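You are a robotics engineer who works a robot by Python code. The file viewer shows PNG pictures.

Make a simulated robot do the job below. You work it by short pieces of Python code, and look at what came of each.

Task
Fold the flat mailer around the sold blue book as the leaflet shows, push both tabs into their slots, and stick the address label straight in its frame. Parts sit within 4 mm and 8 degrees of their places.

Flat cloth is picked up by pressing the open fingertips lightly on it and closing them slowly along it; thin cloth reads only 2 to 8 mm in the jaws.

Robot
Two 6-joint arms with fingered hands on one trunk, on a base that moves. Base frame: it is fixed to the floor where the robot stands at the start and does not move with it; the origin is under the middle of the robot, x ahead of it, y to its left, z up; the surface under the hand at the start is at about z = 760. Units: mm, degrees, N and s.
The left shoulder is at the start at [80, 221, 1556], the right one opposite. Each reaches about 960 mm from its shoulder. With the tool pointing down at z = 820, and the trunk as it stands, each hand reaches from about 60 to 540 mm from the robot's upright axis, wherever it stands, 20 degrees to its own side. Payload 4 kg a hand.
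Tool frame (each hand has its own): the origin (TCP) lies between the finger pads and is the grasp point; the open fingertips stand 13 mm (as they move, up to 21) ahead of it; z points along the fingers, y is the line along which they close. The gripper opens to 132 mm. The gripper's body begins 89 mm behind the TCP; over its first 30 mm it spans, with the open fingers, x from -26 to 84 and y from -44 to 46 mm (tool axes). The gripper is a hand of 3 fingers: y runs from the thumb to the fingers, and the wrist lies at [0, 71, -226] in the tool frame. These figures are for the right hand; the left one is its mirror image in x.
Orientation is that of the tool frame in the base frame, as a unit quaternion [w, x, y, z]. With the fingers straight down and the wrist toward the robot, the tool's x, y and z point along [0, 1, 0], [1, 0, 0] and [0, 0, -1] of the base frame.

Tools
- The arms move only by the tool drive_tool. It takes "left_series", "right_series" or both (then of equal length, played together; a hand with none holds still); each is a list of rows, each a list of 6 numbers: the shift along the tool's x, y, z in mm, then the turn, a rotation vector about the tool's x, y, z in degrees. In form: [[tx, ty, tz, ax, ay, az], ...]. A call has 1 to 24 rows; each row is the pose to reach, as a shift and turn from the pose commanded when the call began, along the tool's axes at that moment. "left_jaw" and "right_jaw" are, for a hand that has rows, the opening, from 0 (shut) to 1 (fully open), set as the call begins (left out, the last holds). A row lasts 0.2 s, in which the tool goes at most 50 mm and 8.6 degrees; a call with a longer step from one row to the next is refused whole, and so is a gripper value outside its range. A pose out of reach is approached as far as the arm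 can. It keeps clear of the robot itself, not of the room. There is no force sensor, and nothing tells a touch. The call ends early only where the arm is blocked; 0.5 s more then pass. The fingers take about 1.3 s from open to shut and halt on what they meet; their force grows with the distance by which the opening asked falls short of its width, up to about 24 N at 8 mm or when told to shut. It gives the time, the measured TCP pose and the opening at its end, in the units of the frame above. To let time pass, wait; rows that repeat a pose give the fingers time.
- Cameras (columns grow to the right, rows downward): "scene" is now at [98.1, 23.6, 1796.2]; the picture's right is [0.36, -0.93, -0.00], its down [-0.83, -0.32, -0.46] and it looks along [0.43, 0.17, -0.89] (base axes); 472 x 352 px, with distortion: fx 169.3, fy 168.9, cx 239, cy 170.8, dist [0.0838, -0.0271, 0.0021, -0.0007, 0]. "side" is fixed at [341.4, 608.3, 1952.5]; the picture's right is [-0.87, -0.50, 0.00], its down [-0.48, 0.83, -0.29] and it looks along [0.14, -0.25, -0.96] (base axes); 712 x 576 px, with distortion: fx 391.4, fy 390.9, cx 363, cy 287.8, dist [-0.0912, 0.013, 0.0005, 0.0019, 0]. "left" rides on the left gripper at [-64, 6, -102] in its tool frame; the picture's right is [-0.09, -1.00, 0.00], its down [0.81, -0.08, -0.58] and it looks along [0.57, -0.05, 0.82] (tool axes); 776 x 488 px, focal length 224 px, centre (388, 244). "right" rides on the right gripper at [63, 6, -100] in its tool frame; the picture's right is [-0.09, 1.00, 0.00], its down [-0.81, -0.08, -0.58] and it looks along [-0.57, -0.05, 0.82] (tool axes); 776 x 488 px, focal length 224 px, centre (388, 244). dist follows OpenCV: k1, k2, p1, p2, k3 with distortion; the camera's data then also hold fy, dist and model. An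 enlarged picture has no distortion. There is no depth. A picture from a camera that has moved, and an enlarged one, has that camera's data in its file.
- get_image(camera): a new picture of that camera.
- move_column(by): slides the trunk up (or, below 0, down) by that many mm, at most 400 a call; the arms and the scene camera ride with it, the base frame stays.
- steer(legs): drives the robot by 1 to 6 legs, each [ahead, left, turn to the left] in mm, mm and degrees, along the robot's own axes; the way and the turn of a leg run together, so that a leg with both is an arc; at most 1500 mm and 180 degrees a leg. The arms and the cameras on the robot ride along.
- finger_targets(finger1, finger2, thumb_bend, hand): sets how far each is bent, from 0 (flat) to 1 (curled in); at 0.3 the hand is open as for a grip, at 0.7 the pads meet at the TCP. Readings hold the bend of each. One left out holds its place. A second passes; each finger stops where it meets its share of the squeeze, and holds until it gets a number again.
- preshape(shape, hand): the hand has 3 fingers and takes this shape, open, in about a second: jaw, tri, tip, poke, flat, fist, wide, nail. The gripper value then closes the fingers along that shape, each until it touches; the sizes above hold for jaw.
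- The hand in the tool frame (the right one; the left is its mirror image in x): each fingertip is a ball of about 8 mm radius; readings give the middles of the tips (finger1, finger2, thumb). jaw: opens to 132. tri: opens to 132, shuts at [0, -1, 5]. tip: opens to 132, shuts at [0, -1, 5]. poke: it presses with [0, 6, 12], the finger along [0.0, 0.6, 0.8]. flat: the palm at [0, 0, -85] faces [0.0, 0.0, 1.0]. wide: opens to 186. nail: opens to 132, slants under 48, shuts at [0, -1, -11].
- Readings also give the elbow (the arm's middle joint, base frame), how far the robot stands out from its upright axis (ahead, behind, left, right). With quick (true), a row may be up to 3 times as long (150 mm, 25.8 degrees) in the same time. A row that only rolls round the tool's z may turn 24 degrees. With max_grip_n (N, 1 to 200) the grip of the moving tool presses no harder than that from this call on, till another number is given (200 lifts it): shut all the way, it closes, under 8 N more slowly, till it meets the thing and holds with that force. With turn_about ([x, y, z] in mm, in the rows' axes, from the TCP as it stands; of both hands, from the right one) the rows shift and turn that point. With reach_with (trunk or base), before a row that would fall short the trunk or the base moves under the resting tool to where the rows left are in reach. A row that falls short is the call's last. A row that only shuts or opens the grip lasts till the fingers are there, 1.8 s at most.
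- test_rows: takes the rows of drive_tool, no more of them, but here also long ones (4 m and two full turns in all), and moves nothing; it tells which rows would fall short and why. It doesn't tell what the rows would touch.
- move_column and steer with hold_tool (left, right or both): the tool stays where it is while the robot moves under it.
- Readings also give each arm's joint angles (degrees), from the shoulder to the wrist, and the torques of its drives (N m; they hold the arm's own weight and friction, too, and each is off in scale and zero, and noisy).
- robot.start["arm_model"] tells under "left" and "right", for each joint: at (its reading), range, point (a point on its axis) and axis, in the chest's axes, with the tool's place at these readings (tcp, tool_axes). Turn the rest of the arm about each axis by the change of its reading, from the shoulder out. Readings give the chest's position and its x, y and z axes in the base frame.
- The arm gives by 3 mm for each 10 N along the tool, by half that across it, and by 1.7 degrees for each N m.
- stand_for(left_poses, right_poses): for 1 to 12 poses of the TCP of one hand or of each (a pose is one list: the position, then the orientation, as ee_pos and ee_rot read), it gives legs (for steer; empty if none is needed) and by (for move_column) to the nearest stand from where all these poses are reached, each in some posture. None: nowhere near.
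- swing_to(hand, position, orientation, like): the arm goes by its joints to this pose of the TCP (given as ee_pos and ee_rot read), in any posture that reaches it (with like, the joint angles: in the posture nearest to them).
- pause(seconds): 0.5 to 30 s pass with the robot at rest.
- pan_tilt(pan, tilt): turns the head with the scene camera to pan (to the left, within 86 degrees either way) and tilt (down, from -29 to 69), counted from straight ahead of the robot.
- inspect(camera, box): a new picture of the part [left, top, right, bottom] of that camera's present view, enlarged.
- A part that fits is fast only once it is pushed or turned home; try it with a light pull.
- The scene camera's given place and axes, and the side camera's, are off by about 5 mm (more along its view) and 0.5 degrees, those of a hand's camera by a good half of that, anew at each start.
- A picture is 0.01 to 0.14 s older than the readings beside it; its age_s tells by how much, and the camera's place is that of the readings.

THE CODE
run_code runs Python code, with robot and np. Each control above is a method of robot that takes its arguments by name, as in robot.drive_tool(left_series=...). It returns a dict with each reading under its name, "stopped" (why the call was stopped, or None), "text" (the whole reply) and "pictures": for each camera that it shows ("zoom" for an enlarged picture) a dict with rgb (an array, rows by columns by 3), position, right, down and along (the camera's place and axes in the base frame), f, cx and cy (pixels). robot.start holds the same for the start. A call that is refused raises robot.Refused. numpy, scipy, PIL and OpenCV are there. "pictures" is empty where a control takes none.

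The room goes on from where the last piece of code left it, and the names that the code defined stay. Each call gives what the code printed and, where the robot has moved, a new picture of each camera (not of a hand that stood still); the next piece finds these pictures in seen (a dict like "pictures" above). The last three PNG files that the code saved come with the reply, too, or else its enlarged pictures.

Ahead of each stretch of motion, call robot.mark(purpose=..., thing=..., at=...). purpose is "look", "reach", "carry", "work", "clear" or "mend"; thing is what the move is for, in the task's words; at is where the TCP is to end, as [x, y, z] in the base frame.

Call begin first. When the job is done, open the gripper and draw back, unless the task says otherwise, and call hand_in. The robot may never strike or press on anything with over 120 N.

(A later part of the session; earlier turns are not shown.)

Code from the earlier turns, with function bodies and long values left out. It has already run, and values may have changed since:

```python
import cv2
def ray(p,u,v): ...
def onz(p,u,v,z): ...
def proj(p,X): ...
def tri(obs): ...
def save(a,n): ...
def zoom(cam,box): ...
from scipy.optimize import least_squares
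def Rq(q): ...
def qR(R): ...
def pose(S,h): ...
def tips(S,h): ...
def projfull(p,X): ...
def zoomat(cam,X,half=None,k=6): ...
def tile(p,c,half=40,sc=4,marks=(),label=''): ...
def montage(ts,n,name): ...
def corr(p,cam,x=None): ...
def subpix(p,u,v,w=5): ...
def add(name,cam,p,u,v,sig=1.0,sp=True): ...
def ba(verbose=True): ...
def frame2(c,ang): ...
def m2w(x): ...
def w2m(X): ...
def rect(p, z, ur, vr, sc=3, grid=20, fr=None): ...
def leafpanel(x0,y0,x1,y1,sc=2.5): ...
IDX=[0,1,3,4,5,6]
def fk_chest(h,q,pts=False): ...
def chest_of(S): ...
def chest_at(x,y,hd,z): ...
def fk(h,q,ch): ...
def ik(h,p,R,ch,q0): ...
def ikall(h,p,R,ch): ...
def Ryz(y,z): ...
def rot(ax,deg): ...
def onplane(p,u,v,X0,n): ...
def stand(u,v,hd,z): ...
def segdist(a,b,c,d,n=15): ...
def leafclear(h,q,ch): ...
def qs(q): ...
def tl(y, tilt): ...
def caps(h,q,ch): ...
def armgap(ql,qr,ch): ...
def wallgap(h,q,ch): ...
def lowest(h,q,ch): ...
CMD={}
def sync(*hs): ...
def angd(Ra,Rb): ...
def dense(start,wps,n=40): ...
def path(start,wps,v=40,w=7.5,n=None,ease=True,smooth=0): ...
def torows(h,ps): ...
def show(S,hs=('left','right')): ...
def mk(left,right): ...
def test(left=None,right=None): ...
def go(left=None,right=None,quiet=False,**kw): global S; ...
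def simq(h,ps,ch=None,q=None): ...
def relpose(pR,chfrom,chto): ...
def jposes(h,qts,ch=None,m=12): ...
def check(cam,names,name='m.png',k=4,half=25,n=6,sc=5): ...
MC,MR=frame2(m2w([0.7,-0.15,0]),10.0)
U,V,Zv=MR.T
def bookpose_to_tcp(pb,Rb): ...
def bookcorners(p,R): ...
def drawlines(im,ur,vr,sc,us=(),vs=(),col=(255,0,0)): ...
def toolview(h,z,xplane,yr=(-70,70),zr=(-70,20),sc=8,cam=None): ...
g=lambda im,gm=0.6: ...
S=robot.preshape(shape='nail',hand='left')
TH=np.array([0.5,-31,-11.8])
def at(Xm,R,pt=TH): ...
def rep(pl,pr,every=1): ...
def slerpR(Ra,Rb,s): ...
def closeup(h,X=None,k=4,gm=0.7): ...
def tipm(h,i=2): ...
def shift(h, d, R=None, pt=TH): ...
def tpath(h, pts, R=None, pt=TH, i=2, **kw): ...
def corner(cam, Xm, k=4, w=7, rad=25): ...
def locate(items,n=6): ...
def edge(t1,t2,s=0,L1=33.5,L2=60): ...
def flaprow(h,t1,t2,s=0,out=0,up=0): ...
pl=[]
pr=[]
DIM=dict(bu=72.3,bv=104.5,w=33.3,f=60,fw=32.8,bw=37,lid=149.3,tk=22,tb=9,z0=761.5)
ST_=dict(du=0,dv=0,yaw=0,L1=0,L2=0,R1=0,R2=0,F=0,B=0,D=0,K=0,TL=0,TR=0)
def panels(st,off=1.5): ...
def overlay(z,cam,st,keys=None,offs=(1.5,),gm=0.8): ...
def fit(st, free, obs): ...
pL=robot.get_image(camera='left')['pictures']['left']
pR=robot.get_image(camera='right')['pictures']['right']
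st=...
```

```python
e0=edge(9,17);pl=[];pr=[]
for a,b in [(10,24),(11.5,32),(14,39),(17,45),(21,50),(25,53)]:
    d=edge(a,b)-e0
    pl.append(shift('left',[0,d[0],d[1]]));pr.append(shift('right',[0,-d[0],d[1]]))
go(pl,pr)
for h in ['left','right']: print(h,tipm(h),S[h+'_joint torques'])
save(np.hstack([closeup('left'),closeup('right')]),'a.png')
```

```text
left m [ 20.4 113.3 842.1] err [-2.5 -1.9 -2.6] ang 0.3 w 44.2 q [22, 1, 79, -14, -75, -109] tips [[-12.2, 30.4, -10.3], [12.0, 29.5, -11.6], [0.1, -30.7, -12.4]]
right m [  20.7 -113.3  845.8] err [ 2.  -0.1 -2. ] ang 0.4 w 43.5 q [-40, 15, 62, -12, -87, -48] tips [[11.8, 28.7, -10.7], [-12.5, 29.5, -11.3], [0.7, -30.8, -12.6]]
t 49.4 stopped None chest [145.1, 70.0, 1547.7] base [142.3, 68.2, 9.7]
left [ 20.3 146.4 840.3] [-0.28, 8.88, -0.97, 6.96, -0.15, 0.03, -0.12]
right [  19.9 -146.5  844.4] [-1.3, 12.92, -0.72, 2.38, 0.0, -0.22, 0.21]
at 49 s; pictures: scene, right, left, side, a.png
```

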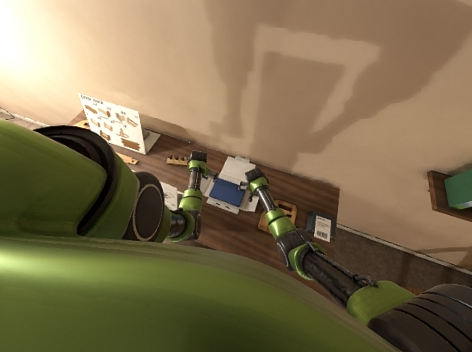

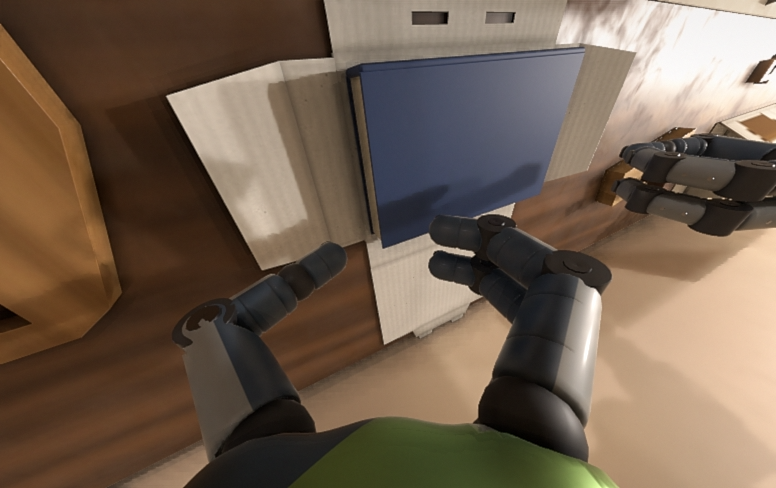

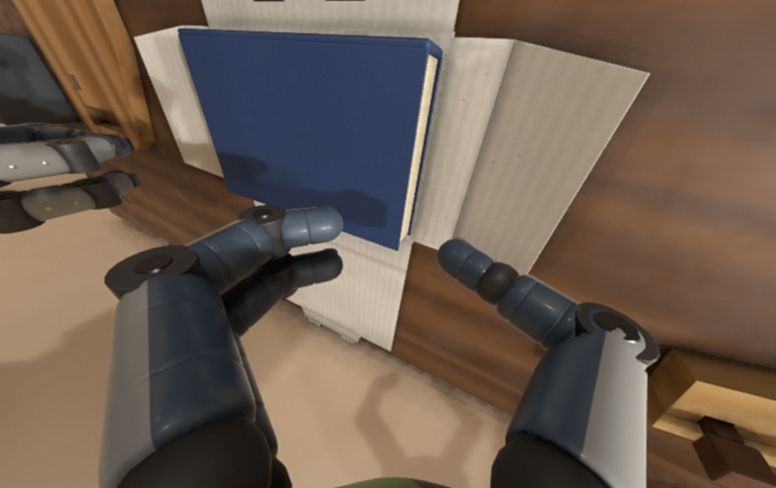

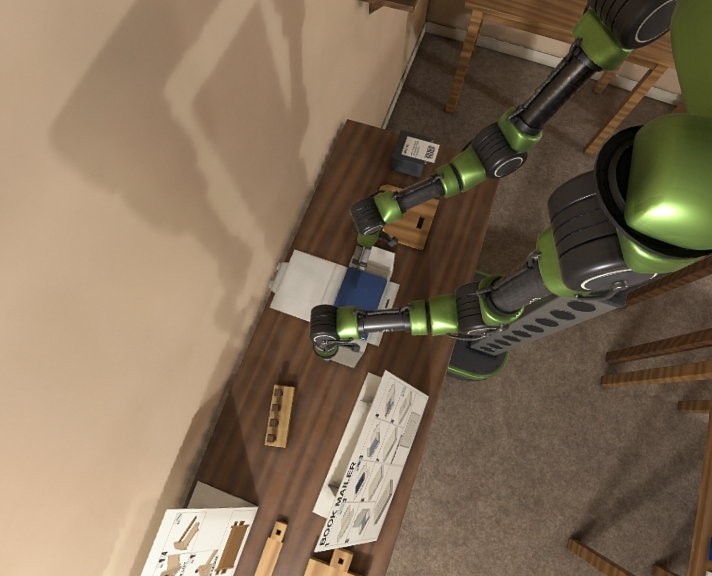

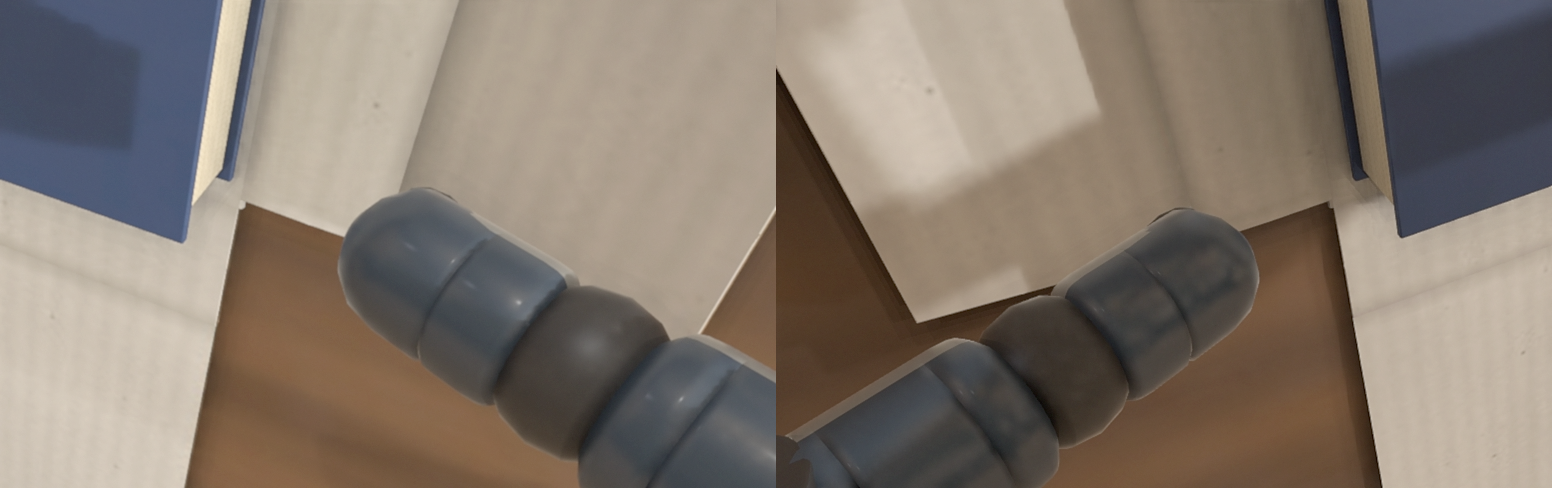

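```python
pL=robot.get_image(camera='left')['pictures']['left'];pR=robot.get_image(camera='right')['pictures']['right']
st=fit(dict(ST_,L1=0,L2=15,R1=0,R2=10),['L1','L2','R1','R2','dv','du','yaw'],[(pL,'left','L2',1,1.5,649,73),(pL,'left','L2',0,1.5,514,39),(pL,'left','R2',1,1.5,135,36),(pL,'left','R2',2,1.5,183,163),(pL,'left','D',2,1.5,392,351),
 (pR,'right','R2',1,1.5,167,95),(pR,'right','R2',2,1.5,263,270),(pR,'right','R2',0,1.5,279,60),(pR,'right','L2',1,1.5,635,53),(pR,'right','L2',2,1.5,586,171),(pR,'right','D',1,1.5,385,344)])
o=locate([('fR2',panels(st)['R2'][1],['left','side','right']),('fL1',panels(st)['L2'][2],['right','side']),('fL2',panels(st)['L2'][1],['left','right']),('fR1',panels(st)['R2'][2],['left','right'])],5)
print(panels(st,1.5)['L2'][1],panels(st,1.5)['R2'][1])
```

```text
{'L1': 0.1, 'L2': 19.4, 'R1': 0.9, 'R2': 12.9, 'dv': 0.9, 'du': 1.0, 'yaw': -0.2} res mm [-0.7  1.1 -0.4  0.7 -1.6  2.3  1.3 -0.4 -2.4  0.1  0.4 -0.6  0.2 -0.2  1.5 -1.   0.7 -0.9  0.2 -2.8 -0.3  0. ]
fR2 [ -57.6 -195.8  776.5] [array([1.8, 4.1]), array([ 0.5, -0.5]), array([-0.4, -5.9])]
fL1 [ 58.7 189.2 786.7] [array([-0.2,  0.5]), array([0.3, 0.2])]
fL2 [-56.6 194.8 783.8] [array([-2.5,  3.6]), array([ 0.9, -1.6])]
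fR1 [  58.  -196.4  776.7] [array([-0.2,  0.7]), array([-0.4, -1.1])]
[-56.1 194.9 783.1] [ -57.3 -194.7  777.7]
at 49 s; pictures: loc.png
```

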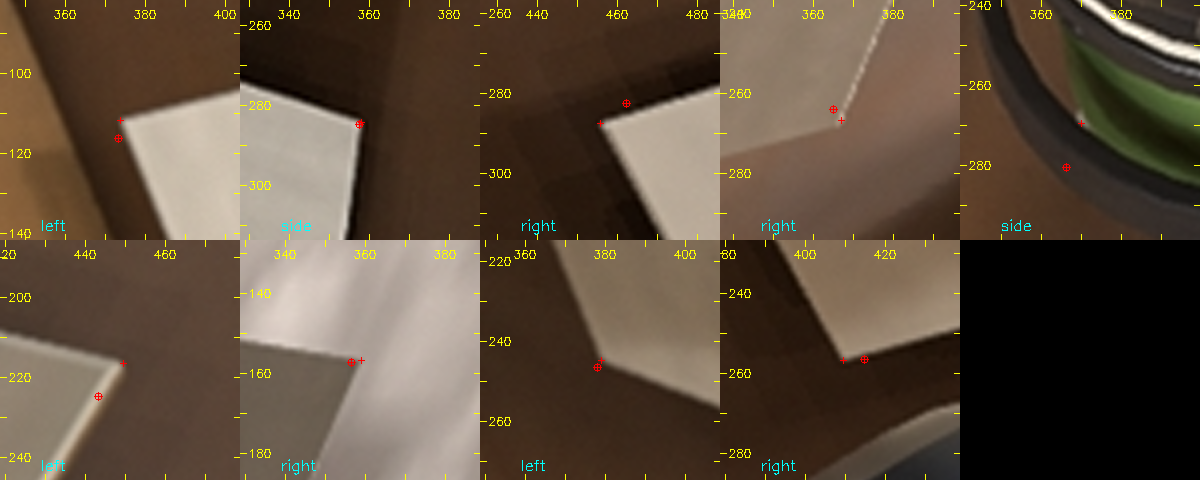

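```python
def ball(t1,t2,s,rad=9.7):
    a,b=np.radians(t1),np.radians(t1+t2)
    return np.array([104.5+33.3*np.cos(a)+s*np.cos(b)+rad*np.sin(b),761.5+33.3*np.sin(a)+s*np.sin(b)-rad*np.cos(b)])
print(ball(12,33,38),ball(14,28,38))
robot.mark(purpose="work",thing="side flaps of the mailer",at=m2w([20,140,790]).tolist())
pl=path(CMD['left'],tpath('left',[[20,195,815],[20,212,795],[20,211,773.5]]),v=28,smooth=6)
pr=path(CMD['right'],tpath('right',[[20,-195,815],[20,-213,793],[20,-211,772]]),n=len(pl),smooth=6)
pl+=tpath('left',[[20,206,773],[20,201,773],[20,196,773.5],[20,191,775],[20,185,778],[20,179,781],[20,173,784]])
pr+=tpath('right',[[20,-206,771],[20,-202.5,772],[20,-200,777],[20,-196,783],[20,-190,786],[20,-182,786],[20,-173,785]])
go(pl,pr)
for h in ['left','right']: print(h,tipm(h),S[h+'_joint torques'])
```

```text
[170.8 788.4] [171.5 787.8]
left m [ 20.8 140.  787.3] err [-1.8 -1.8 -1. ] ang 0.4 w 44.4 q [26, 6, 63, -15, -64, -109] tips [[-12.2, 30.4, -10.3], [12.0, 29.5, -11.6], [0.3, -32.9, -12.2]]
right m [  20.2 -140.9  787. ] err [ 1.4 -1.3 -1.4] ang 0.4 w 43.2 q [-38, 16, 49, -12, -75, -48] tips [[11.8, 28.7, -10.7], [-12.5, 29.5, -11.3], [0.7, -30.8, -12.6]]
t 52.4 stopped None chest [146.5, 69.9, 1548.6] base [142.2, 68.3, 9.7]
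left [ 20.9 175.  784.4] [-1.2, 9.34, -1.32, 6.2, 0.34, -0.11, -0.06]
right [  19.4 -174.2  785.6] [-2.33, 13.63, -0.7, 2.46, 0.22, -0.06, 0.21]
at 52 s; pictures: scene, right, left, side
```

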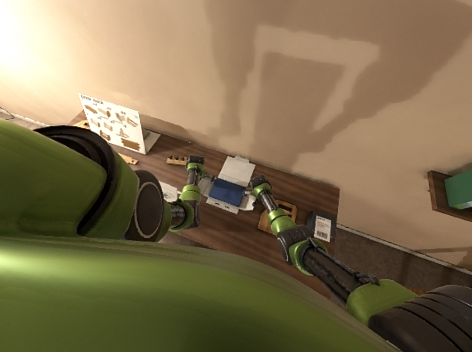

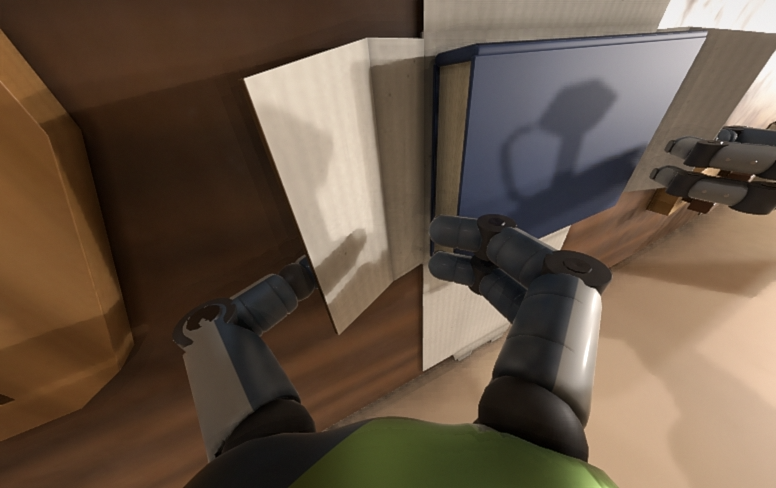

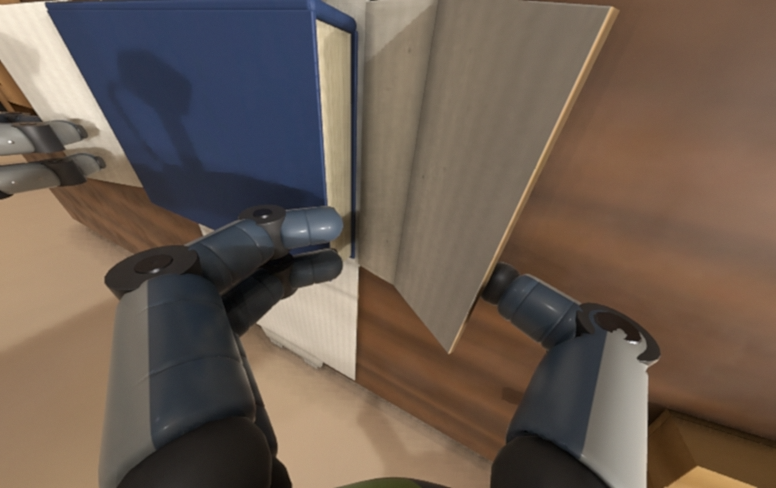

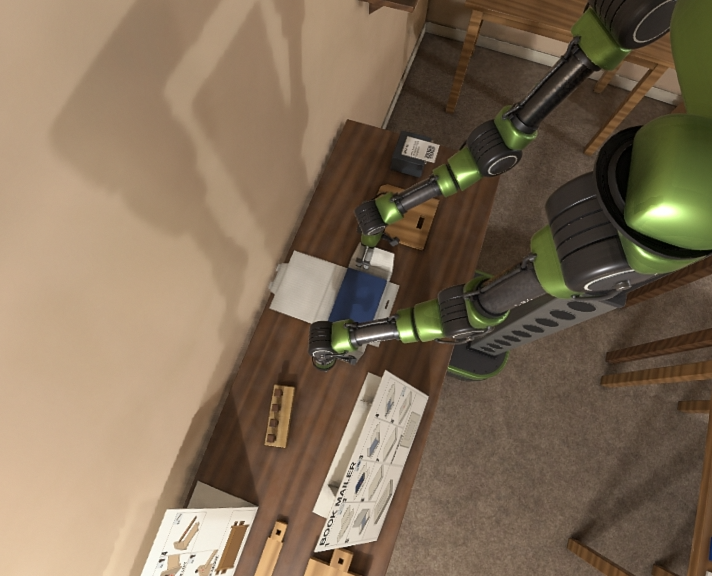

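```python
seq=[(17,33,38,9.7,25),(26,33,36.5,9.7,25),(37,33,35,9.7,25),(49,33,33,9.7,25),(61,33,31.5,9.7,26),(73,33,30,9.7,27),(84,34,28.5,9.7,28),(92,38,27,10,29),(94,48,25.5,11,30),(94,59,24,11.7,31),(94,70,22.5,12.2,32),(94,80,21.5,12.3,32),(94,86,21,12.3,32)]
pts=[ball(a,b,s,r_) for a,b,s,r_,_ in seq];print(np.array(pts).T)
pl=tpath('left',[[20,p[0]+1,p[1]] for p in pts],[tl(-V,s[4]) for s in seq])
pr=tpath('right',[[20,-p[0],p[1]] for p in pts],[tl(V,s[4]) for s in seq])
test(pl,pr)
robot.mark(purpose="work",thing="side flaps of the mailer",at=pl[-1][0].tolist())
go(pl,pr)
for h in ['left','right']: print(h,tipm(h),S[h+'_joint torques'])
```

```text
[[168.2 161.5 152.2 140.5 128.1 115.3 103.2  93.6  88.9  86.1  83.9  82.1  81.2]
 [794.1 802.4 811.1 818.  822.7 824.9 824.3 821.9 819.1 816.  812.6 809.2 807. ]]
every row is in reach
left fingertips at the last pose, as now bent (base frame): [[511.0, 381.0, 839.0], [535.0, 386.0, 840.0], [514.0, 436.0, 808.0]]
right fingertips at the last pose, as now bent (base frame): [[522.0, 326.0, 838.0], [546.0, 330.0, 838.0], [543.0, 277.0, 807.0]]
left m [ 19.3  47.6 814.9] err [-2.3 -1.9 -0.1] ang 0.4 w 42.5 q [17, 1, 74, -8, -72, -104] tips [[-12.2, 30.4, -10.3], [12.0, 29.5, -11.6], [-0.7, -29.7, -11.8]]
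right m [ 20.6 -48.1 815. ] err [ 1.3 -0.9  1.2] ang 0.5 w 42.5 q [-44, 24, 42, -7, -72, -44] tips [[11.8, 28.7, -10.7], [-12.5, 29.5, -11.3], [0.1, -29.4, -11.8]]
t 55.5 stopped None chest [144.8, 70.4, 1548.7] base [142.3, 68.2, 9.7]
left [ 18.4  79.  809.1] [-0.9, 6.13, -0.85, 5.35, 0.13, -0.08, 0.06]
right [ 20.5 -79.3 809.7] [-2.45, 14.01, -0.75, 1.52, 0.4, 0.25, 0.26]
at 56 s; pictures: scene, right, left, side
```

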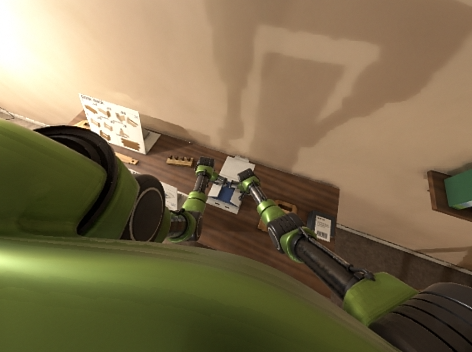

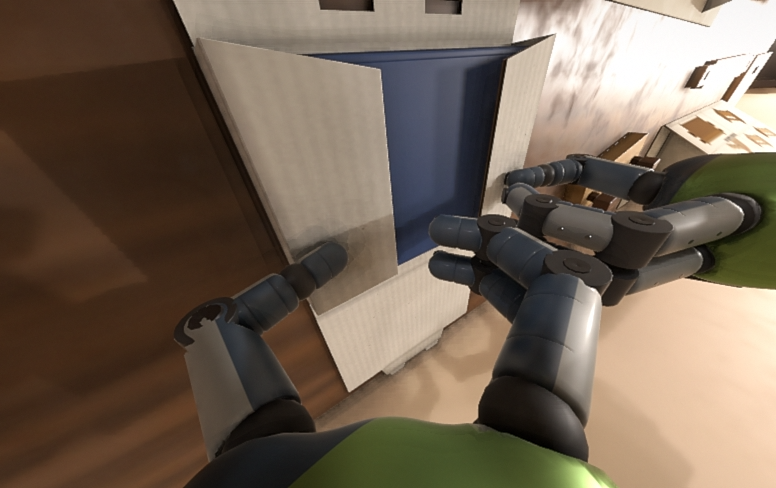

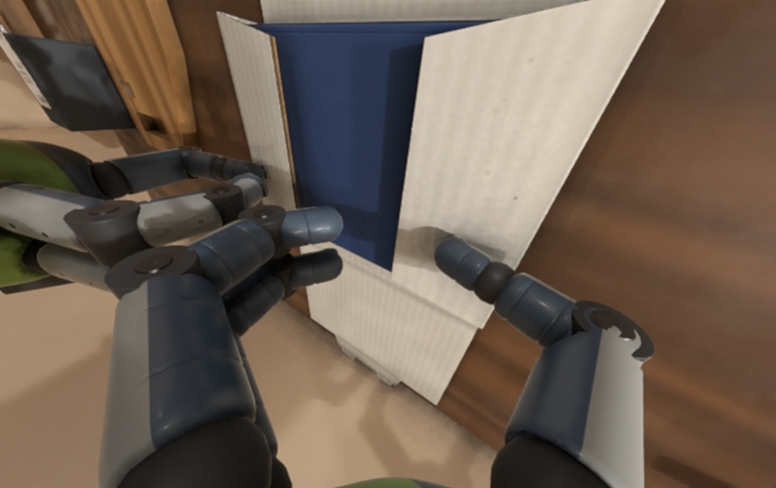

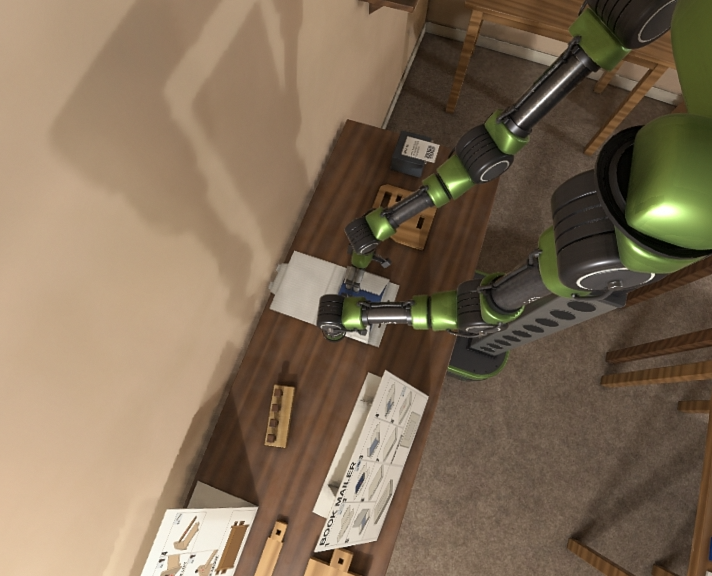

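```python
pL=robot.get_image(camera='left')['pictures']['left'];pR=robot.get_image(camera='right')['pictures']['right']
st=fit(dict(ST_,L1=90,L2=85,R1=90,R2=85),['L1','L2','R1','R2','dv','du','yaw'],[(pL,'left','L2',1,-1.5,425,38),(pL,'left','L2',2,-1.5,392,271),(pL,'left','L2',3,-1.5,479,328),(pL,'left','R2',0,-1.5,217,12),(pL,'left','R2',1,-1.5,271,36),(pL,'left','D',2,1.5,438,405),
 (pR,'right','R2',1,-1.5,381,69),(pR,'right','R2',2,-1.5,398,273),(pR,'right','R2',0,-1.5,199,38),(pR,'right','R2',3,-1.5,318,315),(pR,'right','L2',0,-1.5,555,34),(pR,'right','L2',1,-1.5,508,59),(pR,'right','D',1,1.5,348,392)])
save(np.hstack([overlay(pL,'left',st,offs=(-1.5,)),overlay(pR,'right',st,offs=(-1.5,))]),'a.png')
z=zoomat('scene',m2w([0,0,780]),k=6);save(cv2.resize(z['rgb'],None,fx=2,fy=2,interpolation=cv2.INTER_CUBIC),'b.png')
```

```text
{'L1': 98.4, 'L2': 74.5, 'R1': 94.9, 'R2': 76.0, 'dv': 3.3, 'du': -0.5, 'yaw': 0.1} res mm [-0.   0.3 -0.5  3.   0.3 -1.3  0.7 -0.5  0.1 -0.1 -1.2  0.1 -0.1  0.   0.   0.2 -0.3 -0.9  0.3  0.5  1.1 -1.  -1.8  0.3  0.9 -0.4]
at 56 s; pictures: a.png, b.png
```

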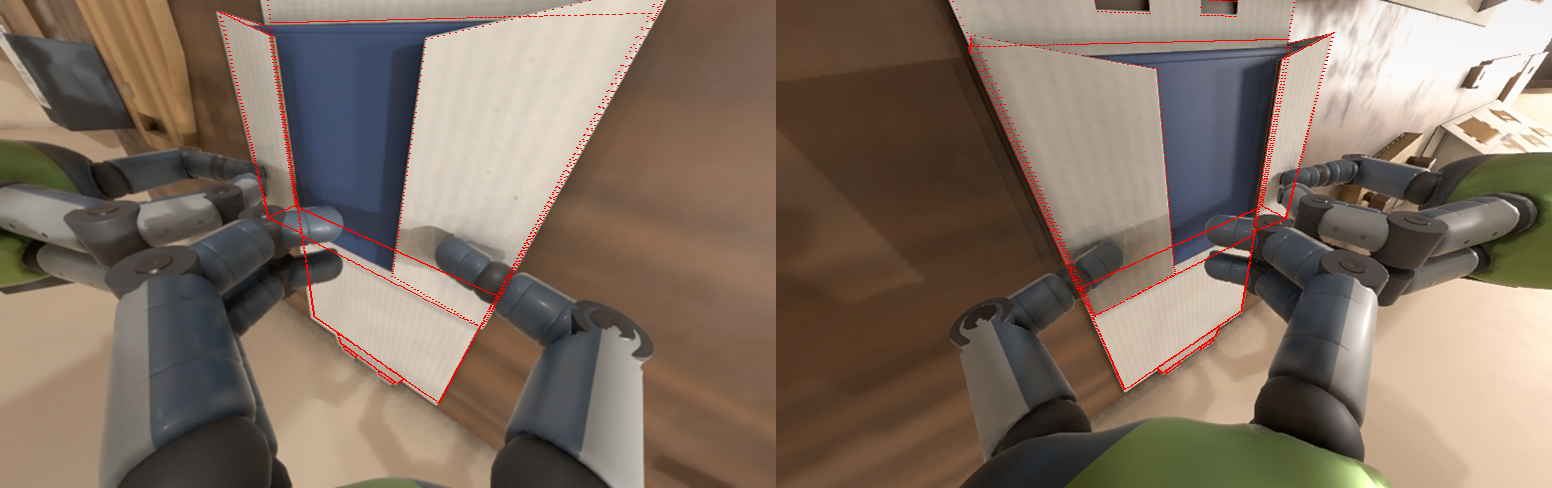

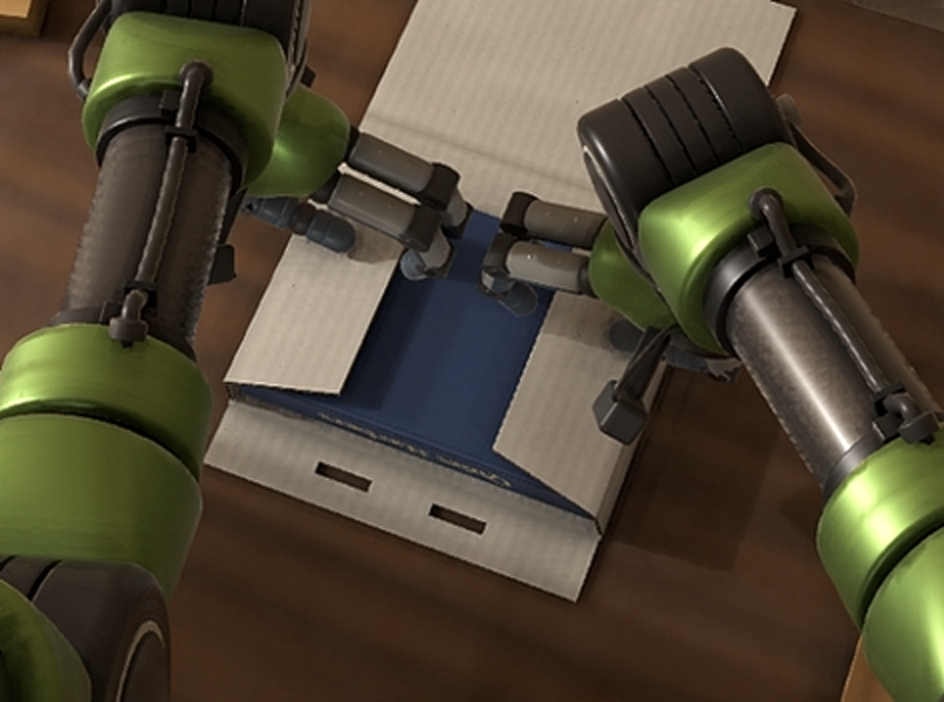

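```python
pl=[shift('left',[0,1,-3]),shift('left',[0,1.5,-5.5])];pr=[shift('right',[0,-1,-3]),shift('right',[0,-1.5,-5.5])]
go(pl,pr)
for h in ['left','right']: print(h,tipm(h),S[h+'_joint torques'])
tasks=[('hold','left',(m2w([25,-8,803]),tl(-V,0))),('front','right',at([-113,0,771],tl(U,38))),('front2','right',at([-80,0,790],tl(U,38))),('lidL','left',at([190,110,771],tl(-V,25))),('lidR','right',at([190,-110,771],tl(V,25))),('lidLup','left',at([72,110,885],tl(-V,25))),('lidRup','right',at([72,-110,885],tl(V,25))),('lidRend','right',at([-10,-70,812],tl(V,25)))]
for stn in [(-410,-215,0,1420),(-410,-215,0,1350),(-400,-130,0,1450),(-400,-130,0,1410),(-380,-100,0,1450),(-400,-50,0,1450),(-370,-130,0,1440)]:
    ch=stand(*stn);s=str(stn);Q={}
    for n,h,T in tasks:
        q,e=ik(h,*T,ch,[-30 if h=='right' else 10,10,0,60,0,-80,-40]);Q[n]=q
        s+=f'\n   {n} {qs(q)} {e:.0f}'+(f' leaf {leafclear(h,q,ch):.0f}' if h=='left' else '')
    print(s,' gap',round(armgap(Q['hold'],Q['front'],ch)))
```

```text
left m [ 19.9  48.5 809.8] err [-1.8 -2.5  0.3] ang 0.3 w 43.5 q [17, 1, 72, -8, -71, -104] tips [[-12.2, 30.4, -10.3], [12.0, 29.5, -11.6], [-0.7, -29.7, -11.8]]
right m [ 20.5 -48.  809.4] err [1.1 0.7 1.1] ang 0.5 w 42.7 q [-44, 25, 39, -7, -70, -44] tips [[11.8, 28.7, -10.7], [-12.5, 29.5, -11.3], [-0.2, -29.5, -12.5]]
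t 56.7 stopped None chest [143.5, 69.5, 1547.8] base [142.2, 68.2, 9.7]
left [ 19.1  79.9 804. ] [0.22, 7.83, -0.5, 5.23, -0.52, 0.29, 0.05]
right [ 20.6 -79.6 804.6] [-1.74, 13.6, -0.77, 0.7, -0.29, 0.33, 0.41]
(-410, -215, 0, 1420)
   hold [-13, -2, 96, -40, -101, -82] 0 leaf 173
   front [-69, 14, 71, 2, -86, 69] 0
   front2 [-65, 16, 72, 2, -89, 65] 0
   lidL [11, 26, 54, -15, -78, -98] 0 leaf 110
   lidR [-32, 50, 12, -14, -69, -52] 18
   lidLup [14, 6, 101, -15, -104, -108] 0 leaf 92
   lidRup [-39, 22, 79, -12, -111, -54] 0
   lidRend [-49, 17, 75, -10, -103, -43] 0  gap -66
(-410, -215, 0, 1350)
   hold [-13, -2, 107, -42, -110, -90] 0 leaf 168
   front [-69, 13, 84, 2, -98, 69] 0
   front2 [-65, 15, 85, 2, -101, 66] 0
   lidL [11, 24, 69, -15, -91, -102] 0 leaf 96
   lidR [-32, 44, 36, -13, -88, -56] 0
   lidLup [14, 10, 110, -16, -115, -112] 0 leaf 85
   lidRup [-38, 23, 86, -12, -115, -57] 29
   lidRend [-49, 17, 86, -11, -115, -45] 0  gap -54
(-400, -130, 0, 1450)
   hold [-26, 1, 87, -37, -105, -68] 0 leaf 122
   front [-66, 2, 82, 2, -85, 66] 0
   front2 [-61, 3, 83, 2, -88, 61] 0
   lidL [2, 24, 52, -15, -76, -88] 0 leaf 83
   lidR [-25, 43, 19, -14, -69, -59] 0
   lidLup [2, 2, 101, -15, -103, -96] 0 leaf 56
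   lidRup [-32, 13, 88, -13, -109, -62] 0
   lidRend [-42, 6, 84, -11, -101, -49] 0  gap -47
(-400, -130, 0, 1410)
   hold [-26, 1, 94, -38, -110, -73] 0 leaf 115
   front [-66, 1, 90, 2, -92, 66] 0
   front2 [-61, 3, 91, 2, -95, 62] 0
   lidL [2, 22, 63, -15, -84, -91] 0 leaf 58
   lidR [-25, 34, 42, -14, -84, -62] 0
   lidLup [2, 3, 107, -16, -109, -98] 0 leaf 46
   lidRup [-32, 14, 94, -14, -115, -63] 0
   lidRend [-42, 6, 91, -11, -107, -50] 0  gap -65
(-380, -100, 0, 1450)
   hold [-32, 1, 88, -35, -108, -64] 0 leaf 97
   front [-67, -4, 88, 2, -85, 67] 0
   front2 [-62, -2, 90, 2, -88, 62] 0
   lidL [-2, 20, 59, -15, -80, -86] 0 leaf 63
   lidR [-23, 30, 42, -14, -79, -63] 0
   lidLup [-2, -1, 105, -15, -104, -92] 0 leaf 40
   lidRup [-30, 8, 95, -14, -110, -64] 0
   lidRend [-41, 1, 91, -11, -102, -50] 0  gap -37
(-400, -50, 0, 1450)
   hold [-36, 8, 79, -33, -110, -59] 0 leaf 79
   front [-60, -9, 94, 2, -85, 60] 0
   front2 [-55, -7, 95, 2, -89, 55] 0
   lidL [-7, 25, 51, -15, -78, -80] 0 leaf 60
   lidR [-18, 30, 42, -15, -78, -69] 0
   lidLup [-9, 3, 100, -15, -105, -85] 0 leaf 19
   lidRup [-22, 7, 95, -14, -108, -71] 0
   lidRend [-33, -1, 93, -13, -100, -58] 0  gap -22
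(-370, -130, 0, 1440)
   hold [-28, -3, 93, -36, -108, -68] 0 leaf 110
   front [-70, -1, 86, 2, -86, 70] 0
   front2 [-65, 1, 88, 2, -90, 65] 0
   lidL [2, 18, 64, -15, -81, -90] 0 leaf 67
   lidR [-27, 30, 45, -13, -82, -60] 0
   lidLup [3, -2, 108, -15, -105, -97] 0 leaf 53
   lidRup [-34, 9, 95, -13, -112, -60] 0
   lidRend [-45, 3, 90, -11, -104, -46] 0  gap -49
at 57 s; pictures: scene, right, left, side
```

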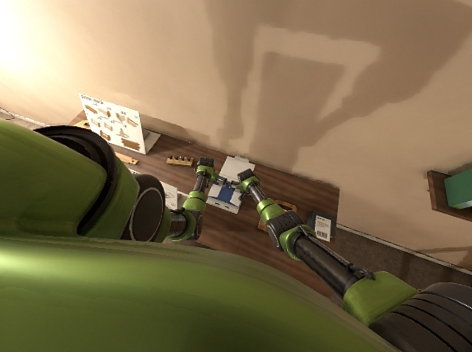

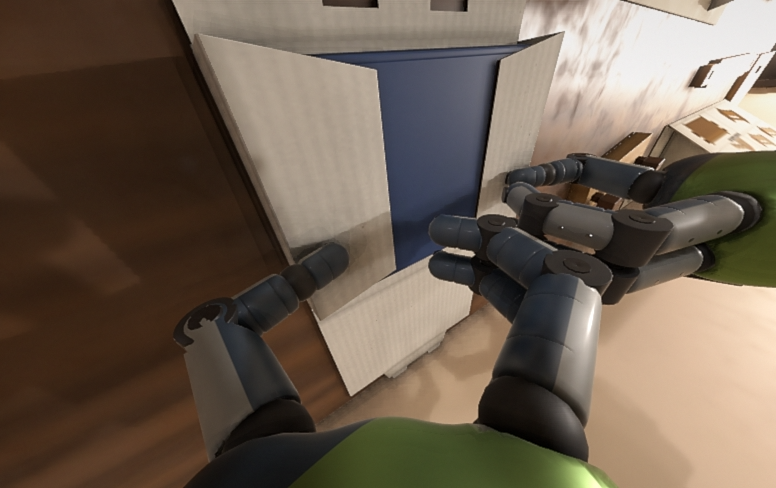

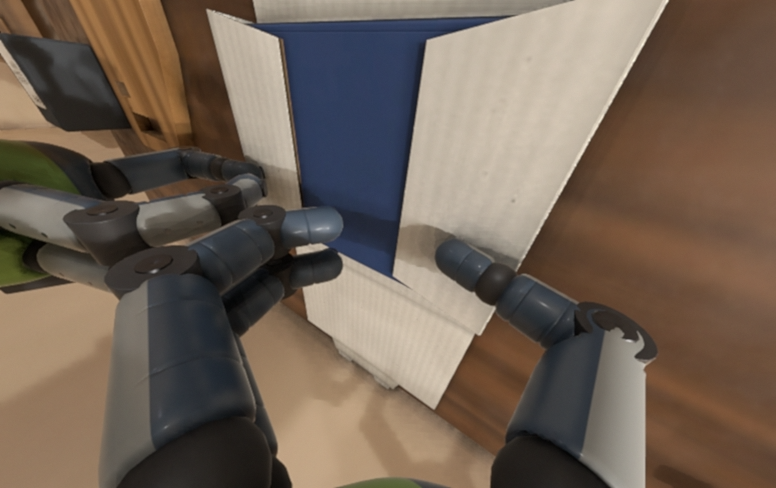

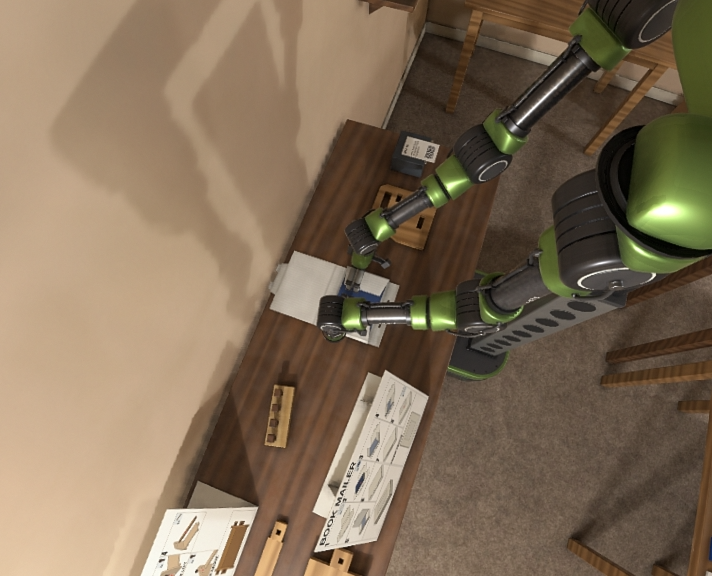

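```python
def handpts(h,p,R,tp=None):
    # coarse spheres of the hand in the nail shape (tool frame), radius last
    sx=1 if h=='right' else -1;L=[]
    def seg(a,b,r,n=4):
        for x in np.linspace(a,b,n): L.append(np.r_[x,r])
    for x in (12,-12):
        seg([x,29,-11],[x,46,-21.5],9.5,3);seg([x,46,-21.5],[x,58.5,-51],10);seg([x,58.5,-51],[x,25,-95],11,5)
    seg([0,-31,-12],[0,-62,-50],10,5);seg([0,-62,-50],[0,-25,-92],12,5)
    seg([0,0,-112],[0,0,-130],40,2);seg([0,0,-130],[0,71,-226],38,5);seg([30*sx,6,-110],[66*sx,6,-103],9,4);seg([68*sx,6,-106],[70*sx,6,-108],18,1)
    L=np.array(L);return p+L[:,:3]@R.T,L[:,3]
def handgap(Tl,Tr):
    a,ra=handpts('left',*Tl);b,rb=handpts('right',*Tr)
    return (np.linalg.norm(a[:,None]-b[None],axis=2)-ra[:,None]-rb[None]).min()
def armgap2(ql,qr,ch):
    A=caps('left',ql,ch);B=caps('right',qr,ch)
    return min(segdist(a,b,c,d,8)-r1-r2 for i,(a,b,r1) in enumerate(A[:5]) for j,(c,d,r2) in enumerate(B[:5]) if i<3 or j<3)
def rep(pl,pr,every=1):
    ch=chest_of(S);n=max(len(pl or []),len(pr or []))
    PL=list(pl)+[pl[-1]]*(n-len(pl)) if pl else [CMD['left']]*n;PR=list(pr)+[pr[-1]]*(n-len(pr)) if pr else [CMD['right']]*n
    ql=simq('left',PL) if pl else [(np.array(S['left_joint angles']),0)]*n
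    qr=simq('right',PR) if pr else [(np.array(S['right_joint angles']),0)]*n
    for i,((a,ea),(b,eb)) in enumerate(zip(ql,qr)):
        if i%every==0 or i==n-1 or ea>2 or eb>2: print(i,qs(a),round(ea),qs(b),round(eb),'arms',round(armgap2(a,b,ch)),'hands',round(handgap(PL[i],PR[i])),'leaf',round(leafclear('left',a,ch)),'wall',round(wallgap('left',a,ch)),round(wallgap('right',b,ch)))
RF=tl(U,42);R0=CMD['left'][1]
wp=tpath('left',[[17,92,835],[-10,92,862],[-85,40,858],[-122,-35,815],[-118,-50,782]],[R0,slerpR(R0,RF,.15),slerpR(R0,RF,.6),slerpR(R0,RF,.93),RF])
pl=path(CMD['left'],wp,v=35,smooth=8)
rep(pl,None,2);test(pl,None)
```

```text
0 [18, 2, 74, -8, -73, -105] 0 [-44, 25, 39, -7, -70, -44] 0 arms 130 hands 32 leaf 97 wall 230 235
2 [21, -4, 87, -7, -81, -99] 0 [-44, 25, 39, -7, -70, -44] 0 arms 151 hands 44 leaf 96 wall 252 235
4 [21, -11, 94, -6, -82, -86] 0 [-44, 25, 39, -7, -70, -44] 0 arms 147 hands 42 leaf 77 wall 257 235
6 [20, -17, 98, -4, -81, -71] 0 [-44, 25, 39, -7, -70, -44] 0 arms 143 hands 40 leaf 68 wall 263 235
8 [17, -23, 102, -3, -79, -53] 0 [-44, 25, 39, -7, -70, -44] 0 arms 139 hands 42 leaf 80 wall 271 235
10 [8, -27, 101, -2, -74, -30] 0 [-44, 25, 39, -7, -70, -44] 0 arms 131 hands 40 leaf 118 wall 281 235
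12 [-7, -29, 98, -1, -68, -1] 0 [-44, 25, 39, -7, -70, -44] 0 arms 119 hands 34 leaf 162 wall 291 235
14 [-19, -26, 89, -1, -62, 19] 0 [-44, 25, 39, -7, -70, -44] 0 arms 112 hands 29 leaf 193 wall 292 235
every row is in reach
left fingertips at the last pose, as now bent (base frame): [[450.0, 281.0, 821.0], [445.0, 304.0, 821.0], [403.0, 285.0, 782.0]]
at 57 s; pictures: scene, side
```

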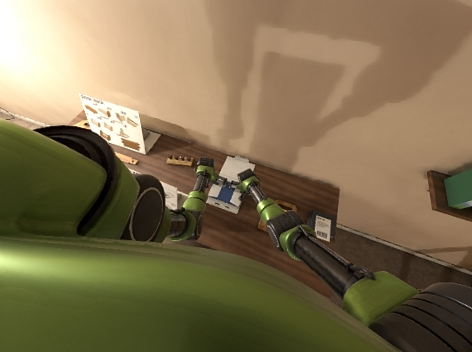

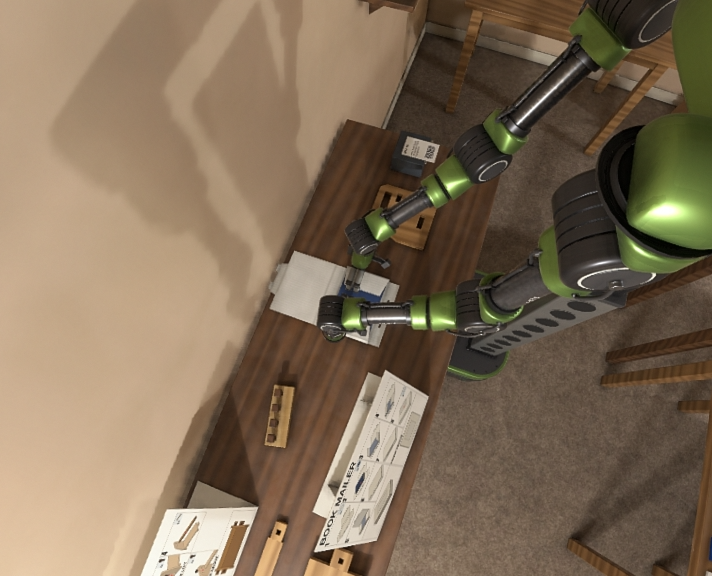

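```python
robot.mark(purpose="reach",thing="front wall of the mailer",at=pl[-1][0].tolist())
go(pl,None)
print(tipm('left'),tipm('right'))
z=zoomat('side',m2w([0,0,780]),k=5);z2=zoomat('scene',m2w([0,0,780]),k=6)
save(np.hstack([z['rgb'],cv2.resize(z2['rgb'],(int(472*576/351),576),interpolation=cv2.INTER_CUBIC)[:z['rgb'].shape[0]]]) if z['rgb'].shape[0]==576 else z['rgb'],'a.png')
```

```text
left m [-86.1 -47.7 793.6] err [-2.2 -0.9  0.5] ang 0.3 w 43.5 q [-20, -27, 90, -1, -61, 21] tips [[-12.2, 30.4, -10.3], [12.0, 29.5, -11.6], [-0.5, -30.9, -11.0]]
t 61.0 stopped None chest [143.4, 69.0, 1548.2] base [142.2, 68.2, 9.7]
[-116.5  -48.4  781.1] [ 19.7 -80.5 804.8]
at 61 s; pictures: scene, left, side, a.png
```

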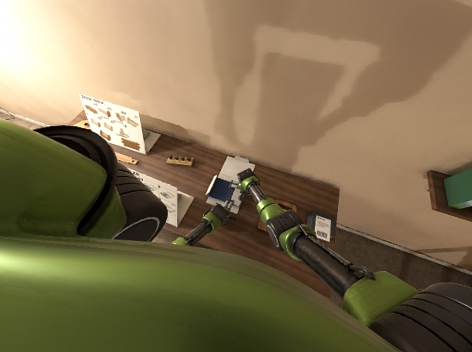

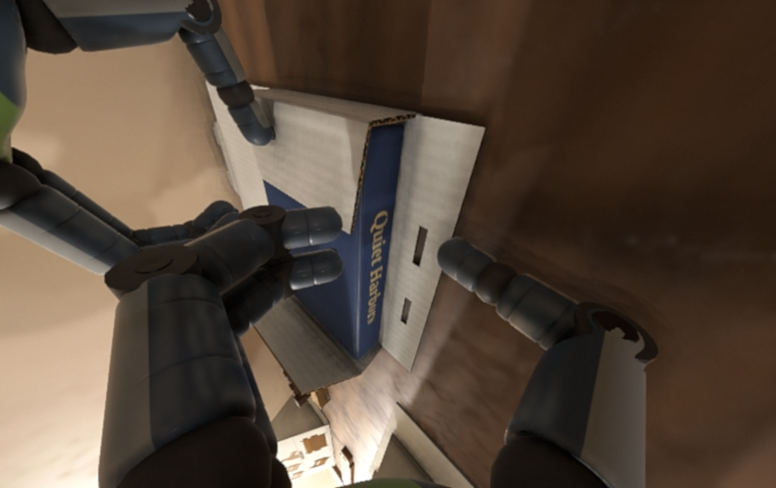

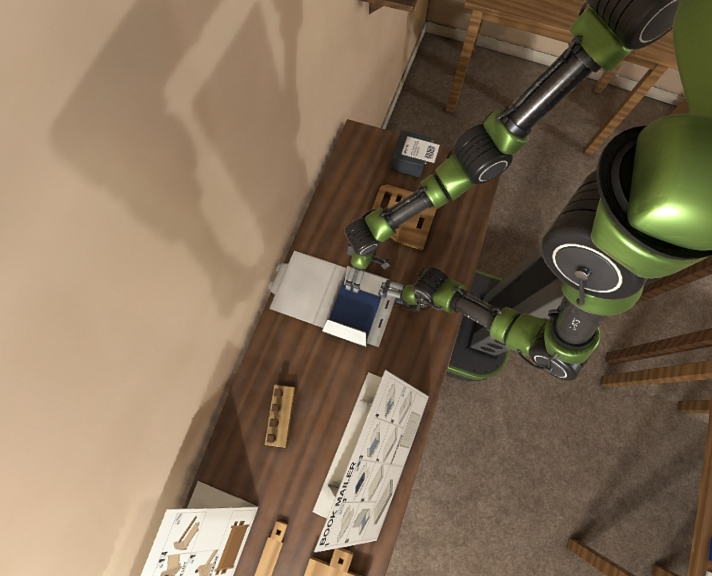

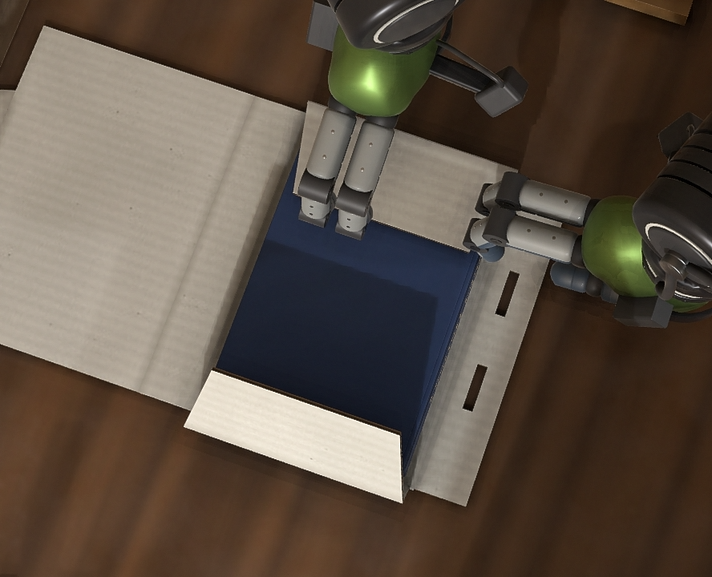

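```python
pL=robot.get_image(camera='left')['pictures']['left']
st=fit(dict(st,L1=70,L2=60,R1=95,R2=86),['L1','L2','R1','R2','dv','du','yaw'],[(z,'side','L2',0,-1.5,402,502),(z,'side','L2',1,-1.5,400,434),(z,'side','L2',2,-1.5,212,371),(z,'side','L2',3,-1.5,184,427),(z,'side','F',2,1.5,467,505),(z,'side','D',1,1.5,44,26),(z,'side','R2',2,-1.5,294,192),
 (pL,'left','F',1,1.5,485,127),(pL,'left','F',2,1.5,410,372),(pL,'left','R2',1,-1.5,350,233),(pL,'left','R2',0,-1.5,369,123),(pL,'left','L2',1,-1.5,302,397),(pL,'left','L2',0,-1.5,360,376)])
zz=zoom('left',[330,90,500,200]);save(overlay(zz,'left',st,offs=(1.5,-1.5)),'a.png')
```

```text
{'L1': 67.4, 'L2': 52.1, 'R1': 96.5, 'R2': 83.4, 'dv': 3.5, 'du': -0.8, 'yaw': 0.2} res mm [ 0.8  1.1  0.3  0.8  0.7 -0.5  0.2 -0.1 -1.1  1.4 -0.4 -0.4  0.1  1.   0.4 -1.1 -0.3 -0.3 -0.4  0.   0.1 -0.8 -1.3 -0.5  0.3 -0.3]
at 61 s; pictures: a.png
```

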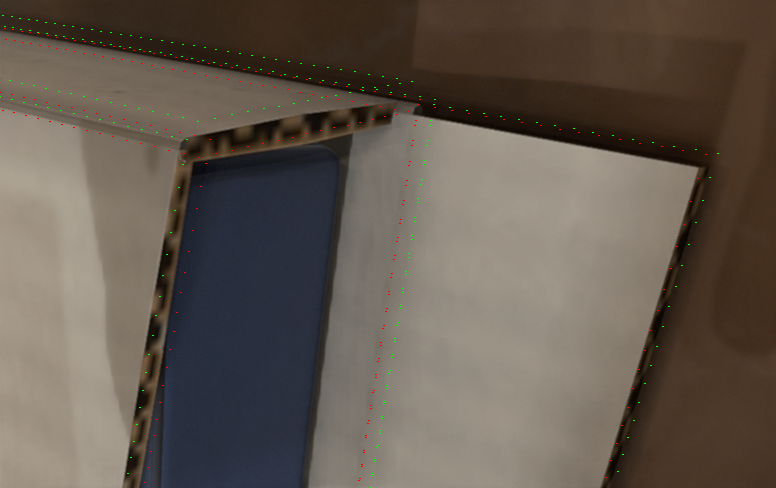

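```python
def jac(h,q,pt,ch=None):
    ch=ch or chest_of(S);J=[]
    p,R,_=fk(h,q,ch);X=p+R@pt
    for i in IDX:
        q2=np.array(q,float);q2[i]+=0.1;p2,R2,_=fk(h,q2,ch);J.append((p2+R2@pt-X)/np.radians(0.1)/1000)
    return np.array(J)@MR
def full7(a): return np.array([a[0],a[1],0,a[2],a[3],a[4],a[5]],float)
for h,q,t1,t0 in [('left',[28,7,66,-15,-66,-112],[-3.73,5.29,4.11,2.34,-1.05,-0.08],[-0.8,9.3,6.6,-0.2,0.1,-0.08]),('right',[-36,12,59,-13,-80,-51],[-3.87,13.46,3.74,1.43,0.91,0.19],[-1.5,11.8,2.3,-0.1,-0.15,0.24])]:
    J=jac(h,full7(q),TH);d=np.array(t1)-t0
    np.set_printoptions(precision=2);print(J,d);print(h,np.linalg.lstsq(J,d,rcond=None)[0])
np.set_printoptions(precision=1)
```

```text
[[-0.19  0.36 -0.  ]
 [ 0.65  0.35  0.41]
 [ 0.33  0.17  0.32]
 [ 0.1  -0.2  -0.  ]
 [ 0.21  0.09  0.  ]
 [ 0.06  0.    0.  ]] [-2.93 -4.01 -2.49  2.54 -1.15  0.  ]
left [-0.37 -9.5  -1.6 ]
[[ 0.25 -0.35  0.  ]
 [ 0.6   0.43  0.43]
 [ 0.31  0.22  0.31]
 [-0.13  0.18 -0.  ]
 [ 0.18  0.15 -0.  ]
 [ 0.06  0.    0.  ]] [-2.37  1.66  1.44  1.53  1.06 -0.05]
right [-1.1   6.42 -0.34]
at 61 s; pictures: none, as the robot has not moved
```

```python
def force(h,t0):
    J=jac(h,S[h+'_joint angles'],TH);d=np.array(S[h+'_joint torques'])-t0
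    W=np.array([1,.5,.7,2,2,2])
    return np.linalg.lstsq(J*W[:,None],d*W,rcond=None)[0]
T0L=np.array(S['left_joint torques']);T0R=np.array([-1.5,14.3,2.0,-0.05,-0.15,0.24]);print(T0L)
robot.mark(purpose="work",thing="front wall of the mailer",at=m2w([-80,-55,783]).tolist())
pl=tpath('left',[[-118,-53,774],[-117,-55,768.5],[-114,-55,767.5],[-110,-55,767.5],[-106,-55,767.5]])
pr=[shift('right',[0,0,-2]),shift('right',[0,0,-4]),shift('right',[0,0,-6])]
go(pl,pr)
for h,t0 in [('left',T0L),('right',T0R)]: print(h,tipm(h),S[h+'_joint torques'],force(h,t0))
save(closeup('left',k=3),'a.png')
```

```text
[ 0.  -0.5 -0.6  5.7 -0.1  0.3 -0.1]
left m [-81.5 -55.3 781.2] err [-7.9 -1.8  1.8] ang 0.6 w 44.5 q [-21, -24, 86, 0, -61, 22] tips [[-12.2, 30.4, -10.3], [12.0, 29.5, -11.6], [0.0, -32.2, -12.3]]
right m [ 20.1 -48.4 808.9] err [0.7 0.3 6.6] ang 0.9 w 42.4 q [-44, 26, 38, -7, -69, -44] tips [[11.8, 28.7, -10.7], [-12.5, 29.5, -11.3], [0.2, -28.2, -12.8]]
t 62.5 stopped None chest [141.1, 67.5, 1548.5] base [142.1, 68.2, 9.7]
Traceback (most recent call last):
  File "code67", line 11, in <module>
    for h,t0 in [('left',T0L),('right',T0R)]: print(h,tipm(h),S[h+'_joint torques'],force(h,t0))
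                                                                                    ~~~~~^^^^^^
  File "code67", line 5, in force
    return np.linalg.lstsq(J*W[:,None],d*W,rcond=None)[0]
                                       ~^~
ValueError: operands could not be broadcast together with shapes (7,) (6,)
at 63 s; pictures: scene, left, side
```

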